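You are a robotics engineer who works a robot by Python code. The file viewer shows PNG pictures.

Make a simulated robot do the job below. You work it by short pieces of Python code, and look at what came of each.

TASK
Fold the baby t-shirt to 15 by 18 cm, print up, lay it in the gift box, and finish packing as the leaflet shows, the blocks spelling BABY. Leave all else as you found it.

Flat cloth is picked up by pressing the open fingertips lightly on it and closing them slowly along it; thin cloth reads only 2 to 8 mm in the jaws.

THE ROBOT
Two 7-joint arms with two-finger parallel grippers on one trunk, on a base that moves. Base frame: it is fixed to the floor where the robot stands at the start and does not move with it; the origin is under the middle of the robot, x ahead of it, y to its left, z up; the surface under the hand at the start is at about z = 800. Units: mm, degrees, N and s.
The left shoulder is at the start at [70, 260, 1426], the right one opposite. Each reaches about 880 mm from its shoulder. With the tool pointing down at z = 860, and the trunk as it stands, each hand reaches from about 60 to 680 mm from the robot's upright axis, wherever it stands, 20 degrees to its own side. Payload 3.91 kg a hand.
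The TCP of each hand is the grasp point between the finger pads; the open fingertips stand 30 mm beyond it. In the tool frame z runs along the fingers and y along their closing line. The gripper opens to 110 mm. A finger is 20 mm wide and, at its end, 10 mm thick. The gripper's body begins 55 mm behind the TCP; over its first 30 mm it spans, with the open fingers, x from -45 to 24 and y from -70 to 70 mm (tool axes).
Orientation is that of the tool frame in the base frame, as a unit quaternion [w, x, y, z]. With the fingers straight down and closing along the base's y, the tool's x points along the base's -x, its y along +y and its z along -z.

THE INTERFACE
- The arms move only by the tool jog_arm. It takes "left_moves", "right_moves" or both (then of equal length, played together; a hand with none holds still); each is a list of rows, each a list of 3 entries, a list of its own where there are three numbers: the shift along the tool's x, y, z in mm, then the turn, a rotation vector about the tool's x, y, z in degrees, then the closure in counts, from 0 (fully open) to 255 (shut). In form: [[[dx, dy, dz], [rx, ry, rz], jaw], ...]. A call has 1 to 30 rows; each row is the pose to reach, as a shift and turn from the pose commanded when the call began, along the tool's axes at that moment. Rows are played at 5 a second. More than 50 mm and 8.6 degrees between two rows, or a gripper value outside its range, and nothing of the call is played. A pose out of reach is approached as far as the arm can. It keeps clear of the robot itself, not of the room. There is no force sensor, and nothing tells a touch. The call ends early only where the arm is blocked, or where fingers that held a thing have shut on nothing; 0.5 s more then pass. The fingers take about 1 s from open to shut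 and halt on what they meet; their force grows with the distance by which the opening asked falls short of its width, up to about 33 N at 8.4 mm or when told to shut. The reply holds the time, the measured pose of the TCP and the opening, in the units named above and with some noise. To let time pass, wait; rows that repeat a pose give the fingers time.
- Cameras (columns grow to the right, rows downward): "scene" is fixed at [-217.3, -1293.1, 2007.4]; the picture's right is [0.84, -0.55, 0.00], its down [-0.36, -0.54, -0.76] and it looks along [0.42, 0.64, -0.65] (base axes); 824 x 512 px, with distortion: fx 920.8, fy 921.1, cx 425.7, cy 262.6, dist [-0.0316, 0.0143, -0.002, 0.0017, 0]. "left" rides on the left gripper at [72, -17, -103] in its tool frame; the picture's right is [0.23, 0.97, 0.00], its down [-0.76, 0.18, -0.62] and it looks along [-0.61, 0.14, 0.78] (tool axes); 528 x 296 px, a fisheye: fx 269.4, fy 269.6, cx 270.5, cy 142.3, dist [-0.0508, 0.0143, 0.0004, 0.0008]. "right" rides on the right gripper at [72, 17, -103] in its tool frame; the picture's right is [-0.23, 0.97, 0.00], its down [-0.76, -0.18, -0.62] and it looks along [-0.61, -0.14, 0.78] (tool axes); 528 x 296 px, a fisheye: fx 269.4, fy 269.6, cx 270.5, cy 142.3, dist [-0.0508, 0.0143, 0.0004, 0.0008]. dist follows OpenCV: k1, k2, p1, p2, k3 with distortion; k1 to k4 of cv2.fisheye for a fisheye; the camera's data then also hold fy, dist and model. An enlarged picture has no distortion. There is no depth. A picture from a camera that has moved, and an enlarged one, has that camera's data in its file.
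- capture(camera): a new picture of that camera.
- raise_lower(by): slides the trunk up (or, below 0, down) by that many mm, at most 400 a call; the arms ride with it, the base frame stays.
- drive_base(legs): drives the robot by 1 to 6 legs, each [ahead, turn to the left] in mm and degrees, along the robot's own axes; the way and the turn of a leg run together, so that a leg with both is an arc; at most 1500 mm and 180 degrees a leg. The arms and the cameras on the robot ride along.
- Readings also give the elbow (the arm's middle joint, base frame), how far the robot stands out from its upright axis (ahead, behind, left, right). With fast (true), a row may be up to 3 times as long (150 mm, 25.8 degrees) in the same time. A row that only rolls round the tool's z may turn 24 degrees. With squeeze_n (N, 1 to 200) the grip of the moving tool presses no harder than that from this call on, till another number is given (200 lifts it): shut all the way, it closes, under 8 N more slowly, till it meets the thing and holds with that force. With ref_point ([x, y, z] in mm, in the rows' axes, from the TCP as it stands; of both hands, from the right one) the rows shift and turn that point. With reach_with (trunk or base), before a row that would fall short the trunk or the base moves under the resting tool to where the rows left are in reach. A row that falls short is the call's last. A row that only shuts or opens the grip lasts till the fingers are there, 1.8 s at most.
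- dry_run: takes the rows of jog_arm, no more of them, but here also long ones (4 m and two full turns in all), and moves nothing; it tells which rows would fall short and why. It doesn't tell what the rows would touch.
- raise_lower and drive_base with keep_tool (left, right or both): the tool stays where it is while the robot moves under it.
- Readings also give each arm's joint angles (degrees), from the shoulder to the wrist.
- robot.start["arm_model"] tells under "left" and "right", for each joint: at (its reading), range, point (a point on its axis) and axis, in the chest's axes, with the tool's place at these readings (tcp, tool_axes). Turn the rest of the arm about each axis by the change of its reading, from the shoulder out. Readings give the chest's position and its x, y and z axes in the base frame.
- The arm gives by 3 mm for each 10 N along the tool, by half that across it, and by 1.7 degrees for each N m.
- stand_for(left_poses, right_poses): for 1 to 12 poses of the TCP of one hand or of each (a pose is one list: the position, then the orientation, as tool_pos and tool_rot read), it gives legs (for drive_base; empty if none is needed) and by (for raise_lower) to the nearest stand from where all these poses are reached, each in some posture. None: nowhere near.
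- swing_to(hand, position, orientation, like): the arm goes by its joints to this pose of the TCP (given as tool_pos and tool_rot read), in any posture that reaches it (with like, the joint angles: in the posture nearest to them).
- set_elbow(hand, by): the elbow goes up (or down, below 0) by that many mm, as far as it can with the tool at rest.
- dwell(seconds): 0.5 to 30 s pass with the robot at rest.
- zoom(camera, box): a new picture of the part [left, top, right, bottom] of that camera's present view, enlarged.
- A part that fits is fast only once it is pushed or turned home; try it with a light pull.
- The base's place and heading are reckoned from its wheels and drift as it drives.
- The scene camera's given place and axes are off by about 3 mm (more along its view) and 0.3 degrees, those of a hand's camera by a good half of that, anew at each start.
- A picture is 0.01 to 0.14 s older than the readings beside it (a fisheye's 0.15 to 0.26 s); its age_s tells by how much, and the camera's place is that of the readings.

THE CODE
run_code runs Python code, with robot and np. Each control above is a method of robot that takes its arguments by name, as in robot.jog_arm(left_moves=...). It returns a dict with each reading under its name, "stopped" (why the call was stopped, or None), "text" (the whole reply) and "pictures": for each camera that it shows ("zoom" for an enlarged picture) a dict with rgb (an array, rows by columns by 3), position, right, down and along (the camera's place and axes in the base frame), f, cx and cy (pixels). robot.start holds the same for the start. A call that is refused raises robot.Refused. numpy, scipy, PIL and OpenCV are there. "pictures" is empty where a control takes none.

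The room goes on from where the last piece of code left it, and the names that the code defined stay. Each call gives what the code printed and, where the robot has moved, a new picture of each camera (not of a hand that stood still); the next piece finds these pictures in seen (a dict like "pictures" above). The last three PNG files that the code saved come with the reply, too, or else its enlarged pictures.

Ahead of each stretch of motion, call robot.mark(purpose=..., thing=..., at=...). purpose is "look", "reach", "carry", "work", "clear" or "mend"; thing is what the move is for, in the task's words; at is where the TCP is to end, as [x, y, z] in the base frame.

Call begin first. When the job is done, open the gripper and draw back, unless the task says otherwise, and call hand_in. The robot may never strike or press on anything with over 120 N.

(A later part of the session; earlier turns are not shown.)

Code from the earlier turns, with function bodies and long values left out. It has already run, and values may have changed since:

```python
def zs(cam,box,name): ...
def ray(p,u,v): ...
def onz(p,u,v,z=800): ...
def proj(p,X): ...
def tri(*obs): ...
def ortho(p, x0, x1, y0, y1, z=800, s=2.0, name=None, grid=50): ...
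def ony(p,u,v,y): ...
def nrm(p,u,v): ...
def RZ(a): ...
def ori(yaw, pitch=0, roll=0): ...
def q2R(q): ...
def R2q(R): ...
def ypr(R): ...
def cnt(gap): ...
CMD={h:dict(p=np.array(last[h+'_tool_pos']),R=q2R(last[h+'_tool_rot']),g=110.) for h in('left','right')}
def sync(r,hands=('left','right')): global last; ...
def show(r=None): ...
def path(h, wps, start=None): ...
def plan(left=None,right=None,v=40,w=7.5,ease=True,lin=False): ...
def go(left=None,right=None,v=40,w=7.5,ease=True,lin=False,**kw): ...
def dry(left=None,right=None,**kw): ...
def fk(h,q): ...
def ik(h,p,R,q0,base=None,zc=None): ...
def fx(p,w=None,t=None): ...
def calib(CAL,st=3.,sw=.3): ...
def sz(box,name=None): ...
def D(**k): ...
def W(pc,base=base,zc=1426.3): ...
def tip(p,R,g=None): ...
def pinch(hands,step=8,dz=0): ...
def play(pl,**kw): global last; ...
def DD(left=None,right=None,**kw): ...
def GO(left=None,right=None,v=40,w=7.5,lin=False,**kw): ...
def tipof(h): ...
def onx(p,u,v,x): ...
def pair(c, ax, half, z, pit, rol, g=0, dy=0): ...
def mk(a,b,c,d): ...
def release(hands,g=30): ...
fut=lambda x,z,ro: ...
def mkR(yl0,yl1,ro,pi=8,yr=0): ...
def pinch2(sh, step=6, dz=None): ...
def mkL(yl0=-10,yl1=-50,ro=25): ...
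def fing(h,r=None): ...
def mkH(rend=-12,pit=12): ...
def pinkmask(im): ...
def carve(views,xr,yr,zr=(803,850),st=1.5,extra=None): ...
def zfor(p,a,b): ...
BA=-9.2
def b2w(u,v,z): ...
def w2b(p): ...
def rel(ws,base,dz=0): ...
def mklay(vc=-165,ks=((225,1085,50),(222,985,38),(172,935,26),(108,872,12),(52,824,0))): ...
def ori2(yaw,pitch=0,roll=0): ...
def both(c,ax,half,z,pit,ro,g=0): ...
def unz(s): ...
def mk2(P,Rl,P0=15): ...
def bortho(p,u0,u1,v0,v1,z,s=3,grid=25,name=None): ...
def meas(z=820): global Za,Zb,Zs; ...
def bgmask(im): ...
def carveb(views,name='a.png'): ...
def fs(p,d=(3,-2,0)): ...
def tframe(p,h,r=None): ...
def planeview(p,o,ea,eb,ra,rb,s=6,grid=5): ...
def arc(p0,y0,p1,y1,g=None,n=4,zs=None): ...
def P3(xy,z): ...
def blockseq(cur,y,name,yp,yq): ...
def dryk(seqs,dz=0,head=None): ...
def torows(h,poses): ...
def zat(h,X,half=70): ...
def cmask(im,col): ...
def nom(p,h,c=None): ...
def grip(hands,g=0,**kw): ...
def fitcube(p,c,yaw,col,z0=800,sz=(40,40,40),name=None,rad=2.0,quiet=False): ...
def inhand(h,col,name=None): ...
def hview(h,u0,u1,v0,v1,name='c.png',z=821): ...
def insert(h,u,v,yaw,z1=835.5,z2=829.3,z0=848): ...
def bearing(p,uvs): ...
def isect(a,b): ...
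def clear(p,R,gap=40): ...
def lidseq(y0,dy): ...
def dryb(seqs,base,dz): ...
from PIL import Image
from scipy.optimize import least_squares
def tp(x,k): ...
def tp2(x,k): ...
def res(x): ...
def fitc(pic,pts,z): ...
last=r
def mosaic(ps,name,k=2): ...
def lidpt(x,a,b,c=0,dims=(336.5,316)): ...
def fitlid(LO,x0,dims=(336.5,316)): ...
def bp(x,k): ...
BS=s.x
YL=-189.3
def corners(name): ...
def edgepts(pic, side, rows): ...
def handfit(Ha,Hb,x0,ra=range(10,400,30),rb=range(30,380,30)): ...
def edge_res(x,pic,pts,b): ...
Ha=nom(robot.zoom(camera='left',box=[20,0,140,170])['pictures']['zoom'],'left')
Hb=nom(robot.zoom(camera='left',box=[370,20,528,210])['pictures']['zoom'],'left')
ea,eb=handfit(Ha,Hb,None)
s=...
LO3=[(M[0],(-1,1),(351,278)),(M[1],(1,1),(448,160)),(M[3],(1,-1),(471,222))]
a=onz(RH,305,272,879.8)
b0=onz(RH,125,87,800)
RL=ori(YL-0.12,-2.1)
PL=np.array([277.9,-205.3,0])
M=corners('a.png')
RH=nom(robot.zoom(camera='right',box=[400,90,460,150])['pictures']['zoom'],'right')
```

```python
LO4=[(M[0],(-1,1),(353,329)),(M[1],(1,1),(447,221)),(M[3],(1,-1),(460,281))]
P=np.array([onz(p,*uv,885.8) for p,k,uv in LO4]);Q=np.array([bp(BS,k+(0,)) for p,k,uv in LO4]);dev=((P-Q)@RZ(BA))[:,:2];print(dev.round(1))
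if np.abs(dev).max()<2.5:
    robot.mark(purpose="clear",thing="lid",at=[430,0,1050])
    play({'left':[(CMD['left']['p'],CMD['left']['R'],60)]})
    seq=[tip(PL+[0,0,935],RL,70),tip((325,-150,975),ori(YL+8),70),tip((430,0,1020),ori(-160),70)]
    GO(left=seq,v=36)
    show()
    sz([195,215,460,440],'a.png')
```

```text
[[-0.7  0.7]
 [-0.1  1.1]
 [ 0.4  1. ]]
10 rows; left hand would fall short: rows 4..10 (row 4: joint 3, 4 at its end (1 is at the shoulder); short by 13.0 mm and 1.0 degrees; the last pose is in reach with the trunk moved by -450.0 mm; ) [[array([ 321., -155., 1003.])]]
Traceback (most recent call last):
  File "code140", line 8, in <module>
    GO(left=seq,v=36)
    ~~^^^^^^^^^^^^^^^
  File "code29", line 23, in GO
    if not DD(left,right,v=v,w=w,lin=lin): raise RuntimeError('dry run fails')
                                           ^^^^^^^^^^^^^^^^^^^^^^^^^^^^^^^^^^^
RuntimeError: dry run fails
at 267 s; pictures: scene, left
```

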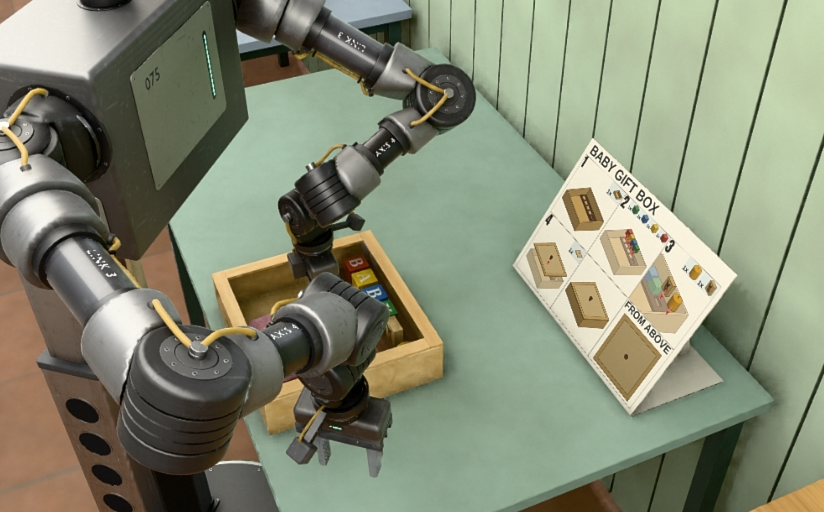

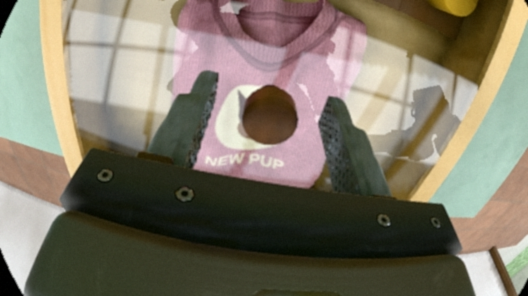

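```python
seq=[tip((292,-207,925),RL,62),tip((385,-195,962),ori(YL+2),66),tip((520,-110,1010),ori(YL+10),70)]
robot.mark(purpose="clear",thing="lid",at=[520,-110,1040])
GO(left=seq,v=36)
show()
FS=sz([195,215,460,440],'a.png')
FH=nom(robot.zoom(camera='left',box=[90,0,400,200])['pictures']['zoom'],'left');Image.fromarray(FH['rgb']).save('b.png')
```

```text
left [ 519.4 -108.9 1040.6] ypr [-179.5    0.2    0.2] gap 68.1 q [87.7, 68.3, -119.9, 130.7, -64.9, -20.7, 17.0] elb [612.0, 84.0, 1405.0]
right [  99.  -623.2 1051.7] ypr [40.5  4.2  0.2] gap 58.2 q [87.2, 40.3, -111.6, 118.1, -65.9, -11.6, 75.9] elb [-108.0, -739.0, 1401.0]
t 269.2 base [6.7, -135.2, -48.6] chest [6.1, -137.5, 1427.3] stopped None
at 269 s; pictures: scene, left, a.png, b.png
```

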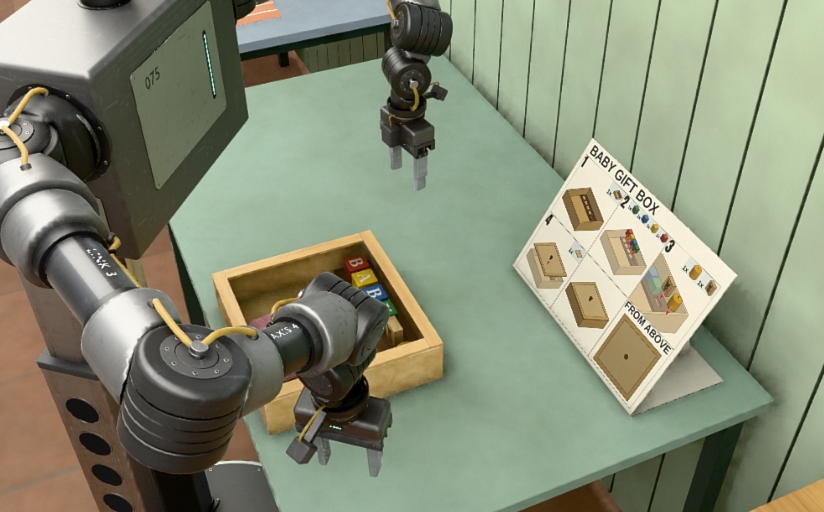

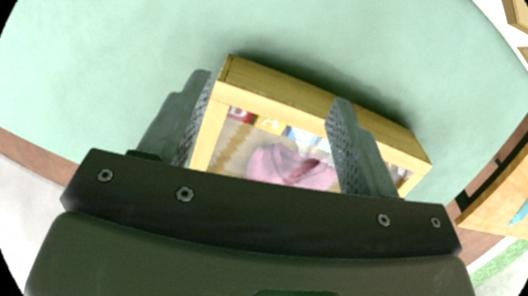

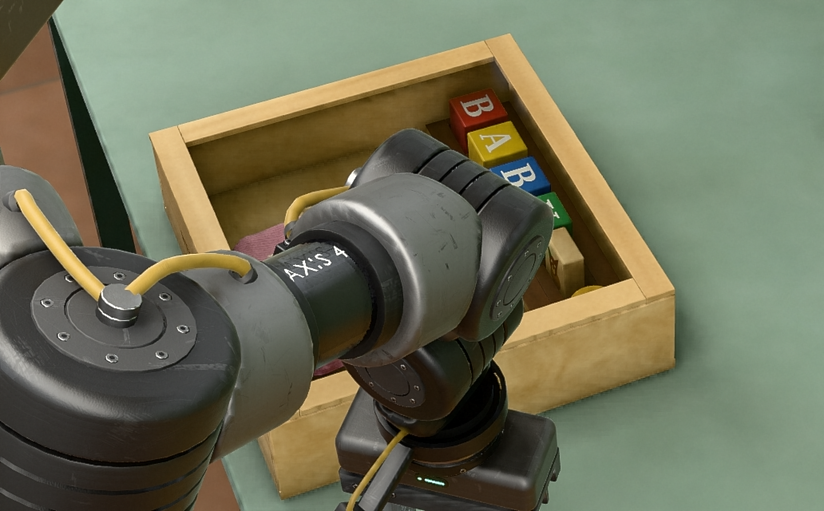

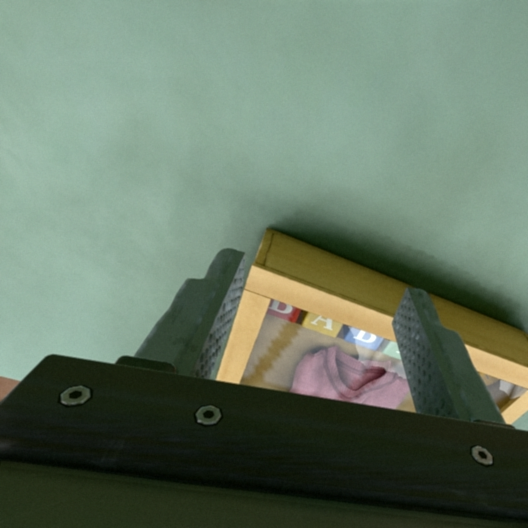

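```python
zs('left',[195,40,300,145],'a.png')
M=corners('b.png')
zs('scene',[365,95,445,155],'c.png')
```

```text
at 269 s; pictures: a.png, b.png, c.png
```

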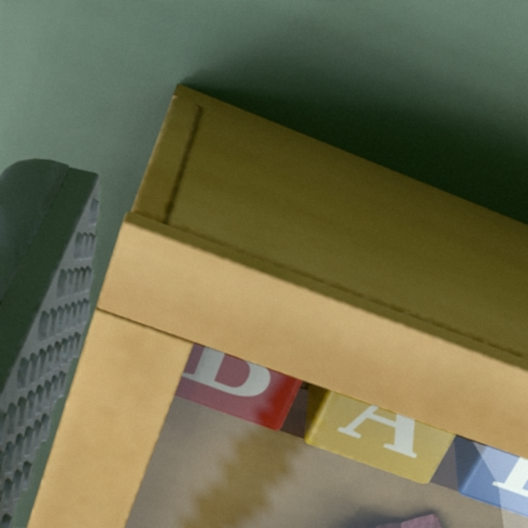

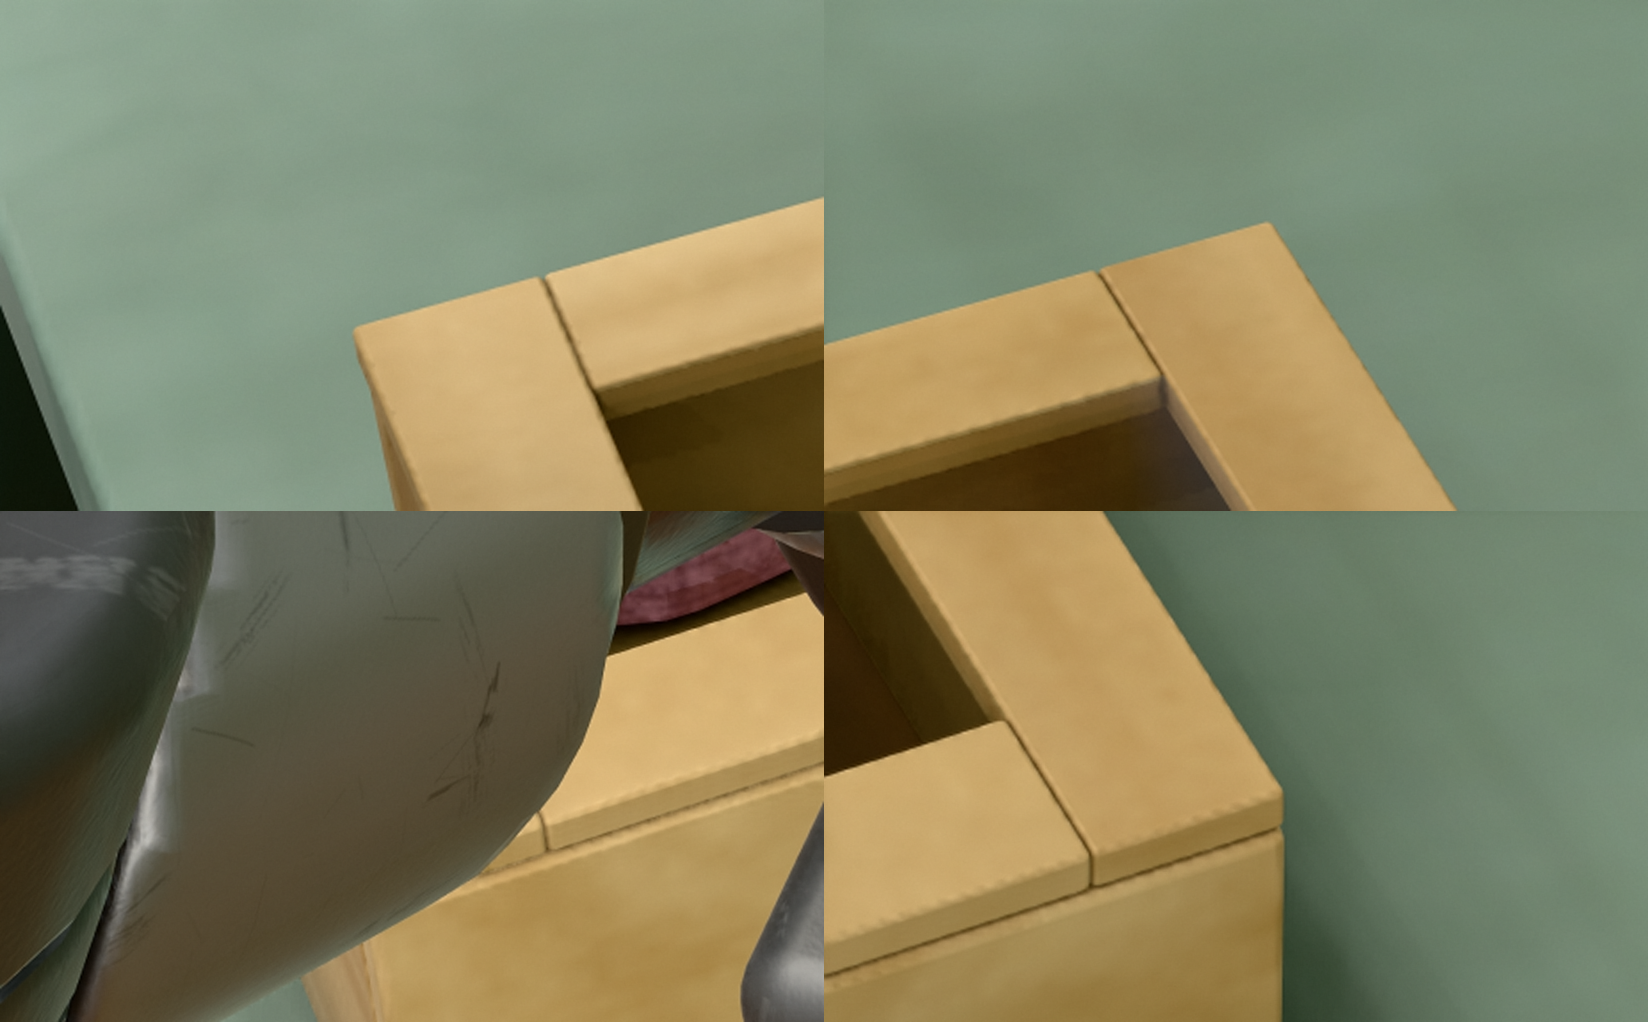

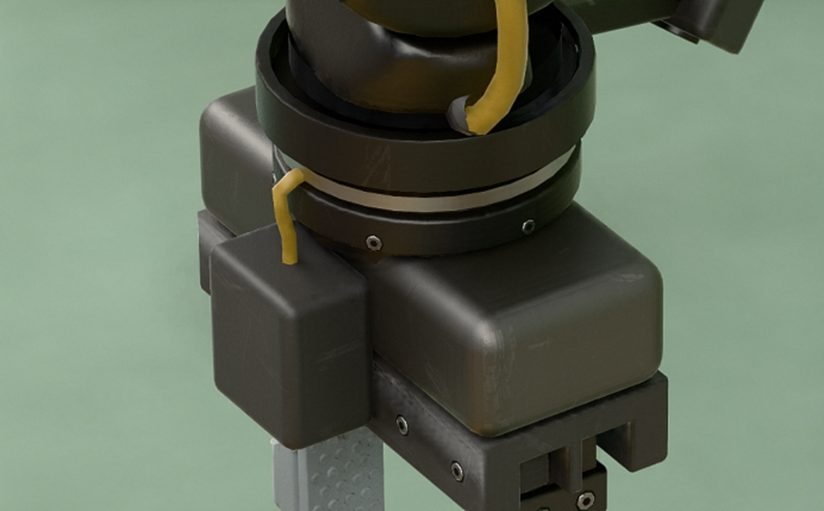

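Request:
hand_in()

```text
Handed in.
```

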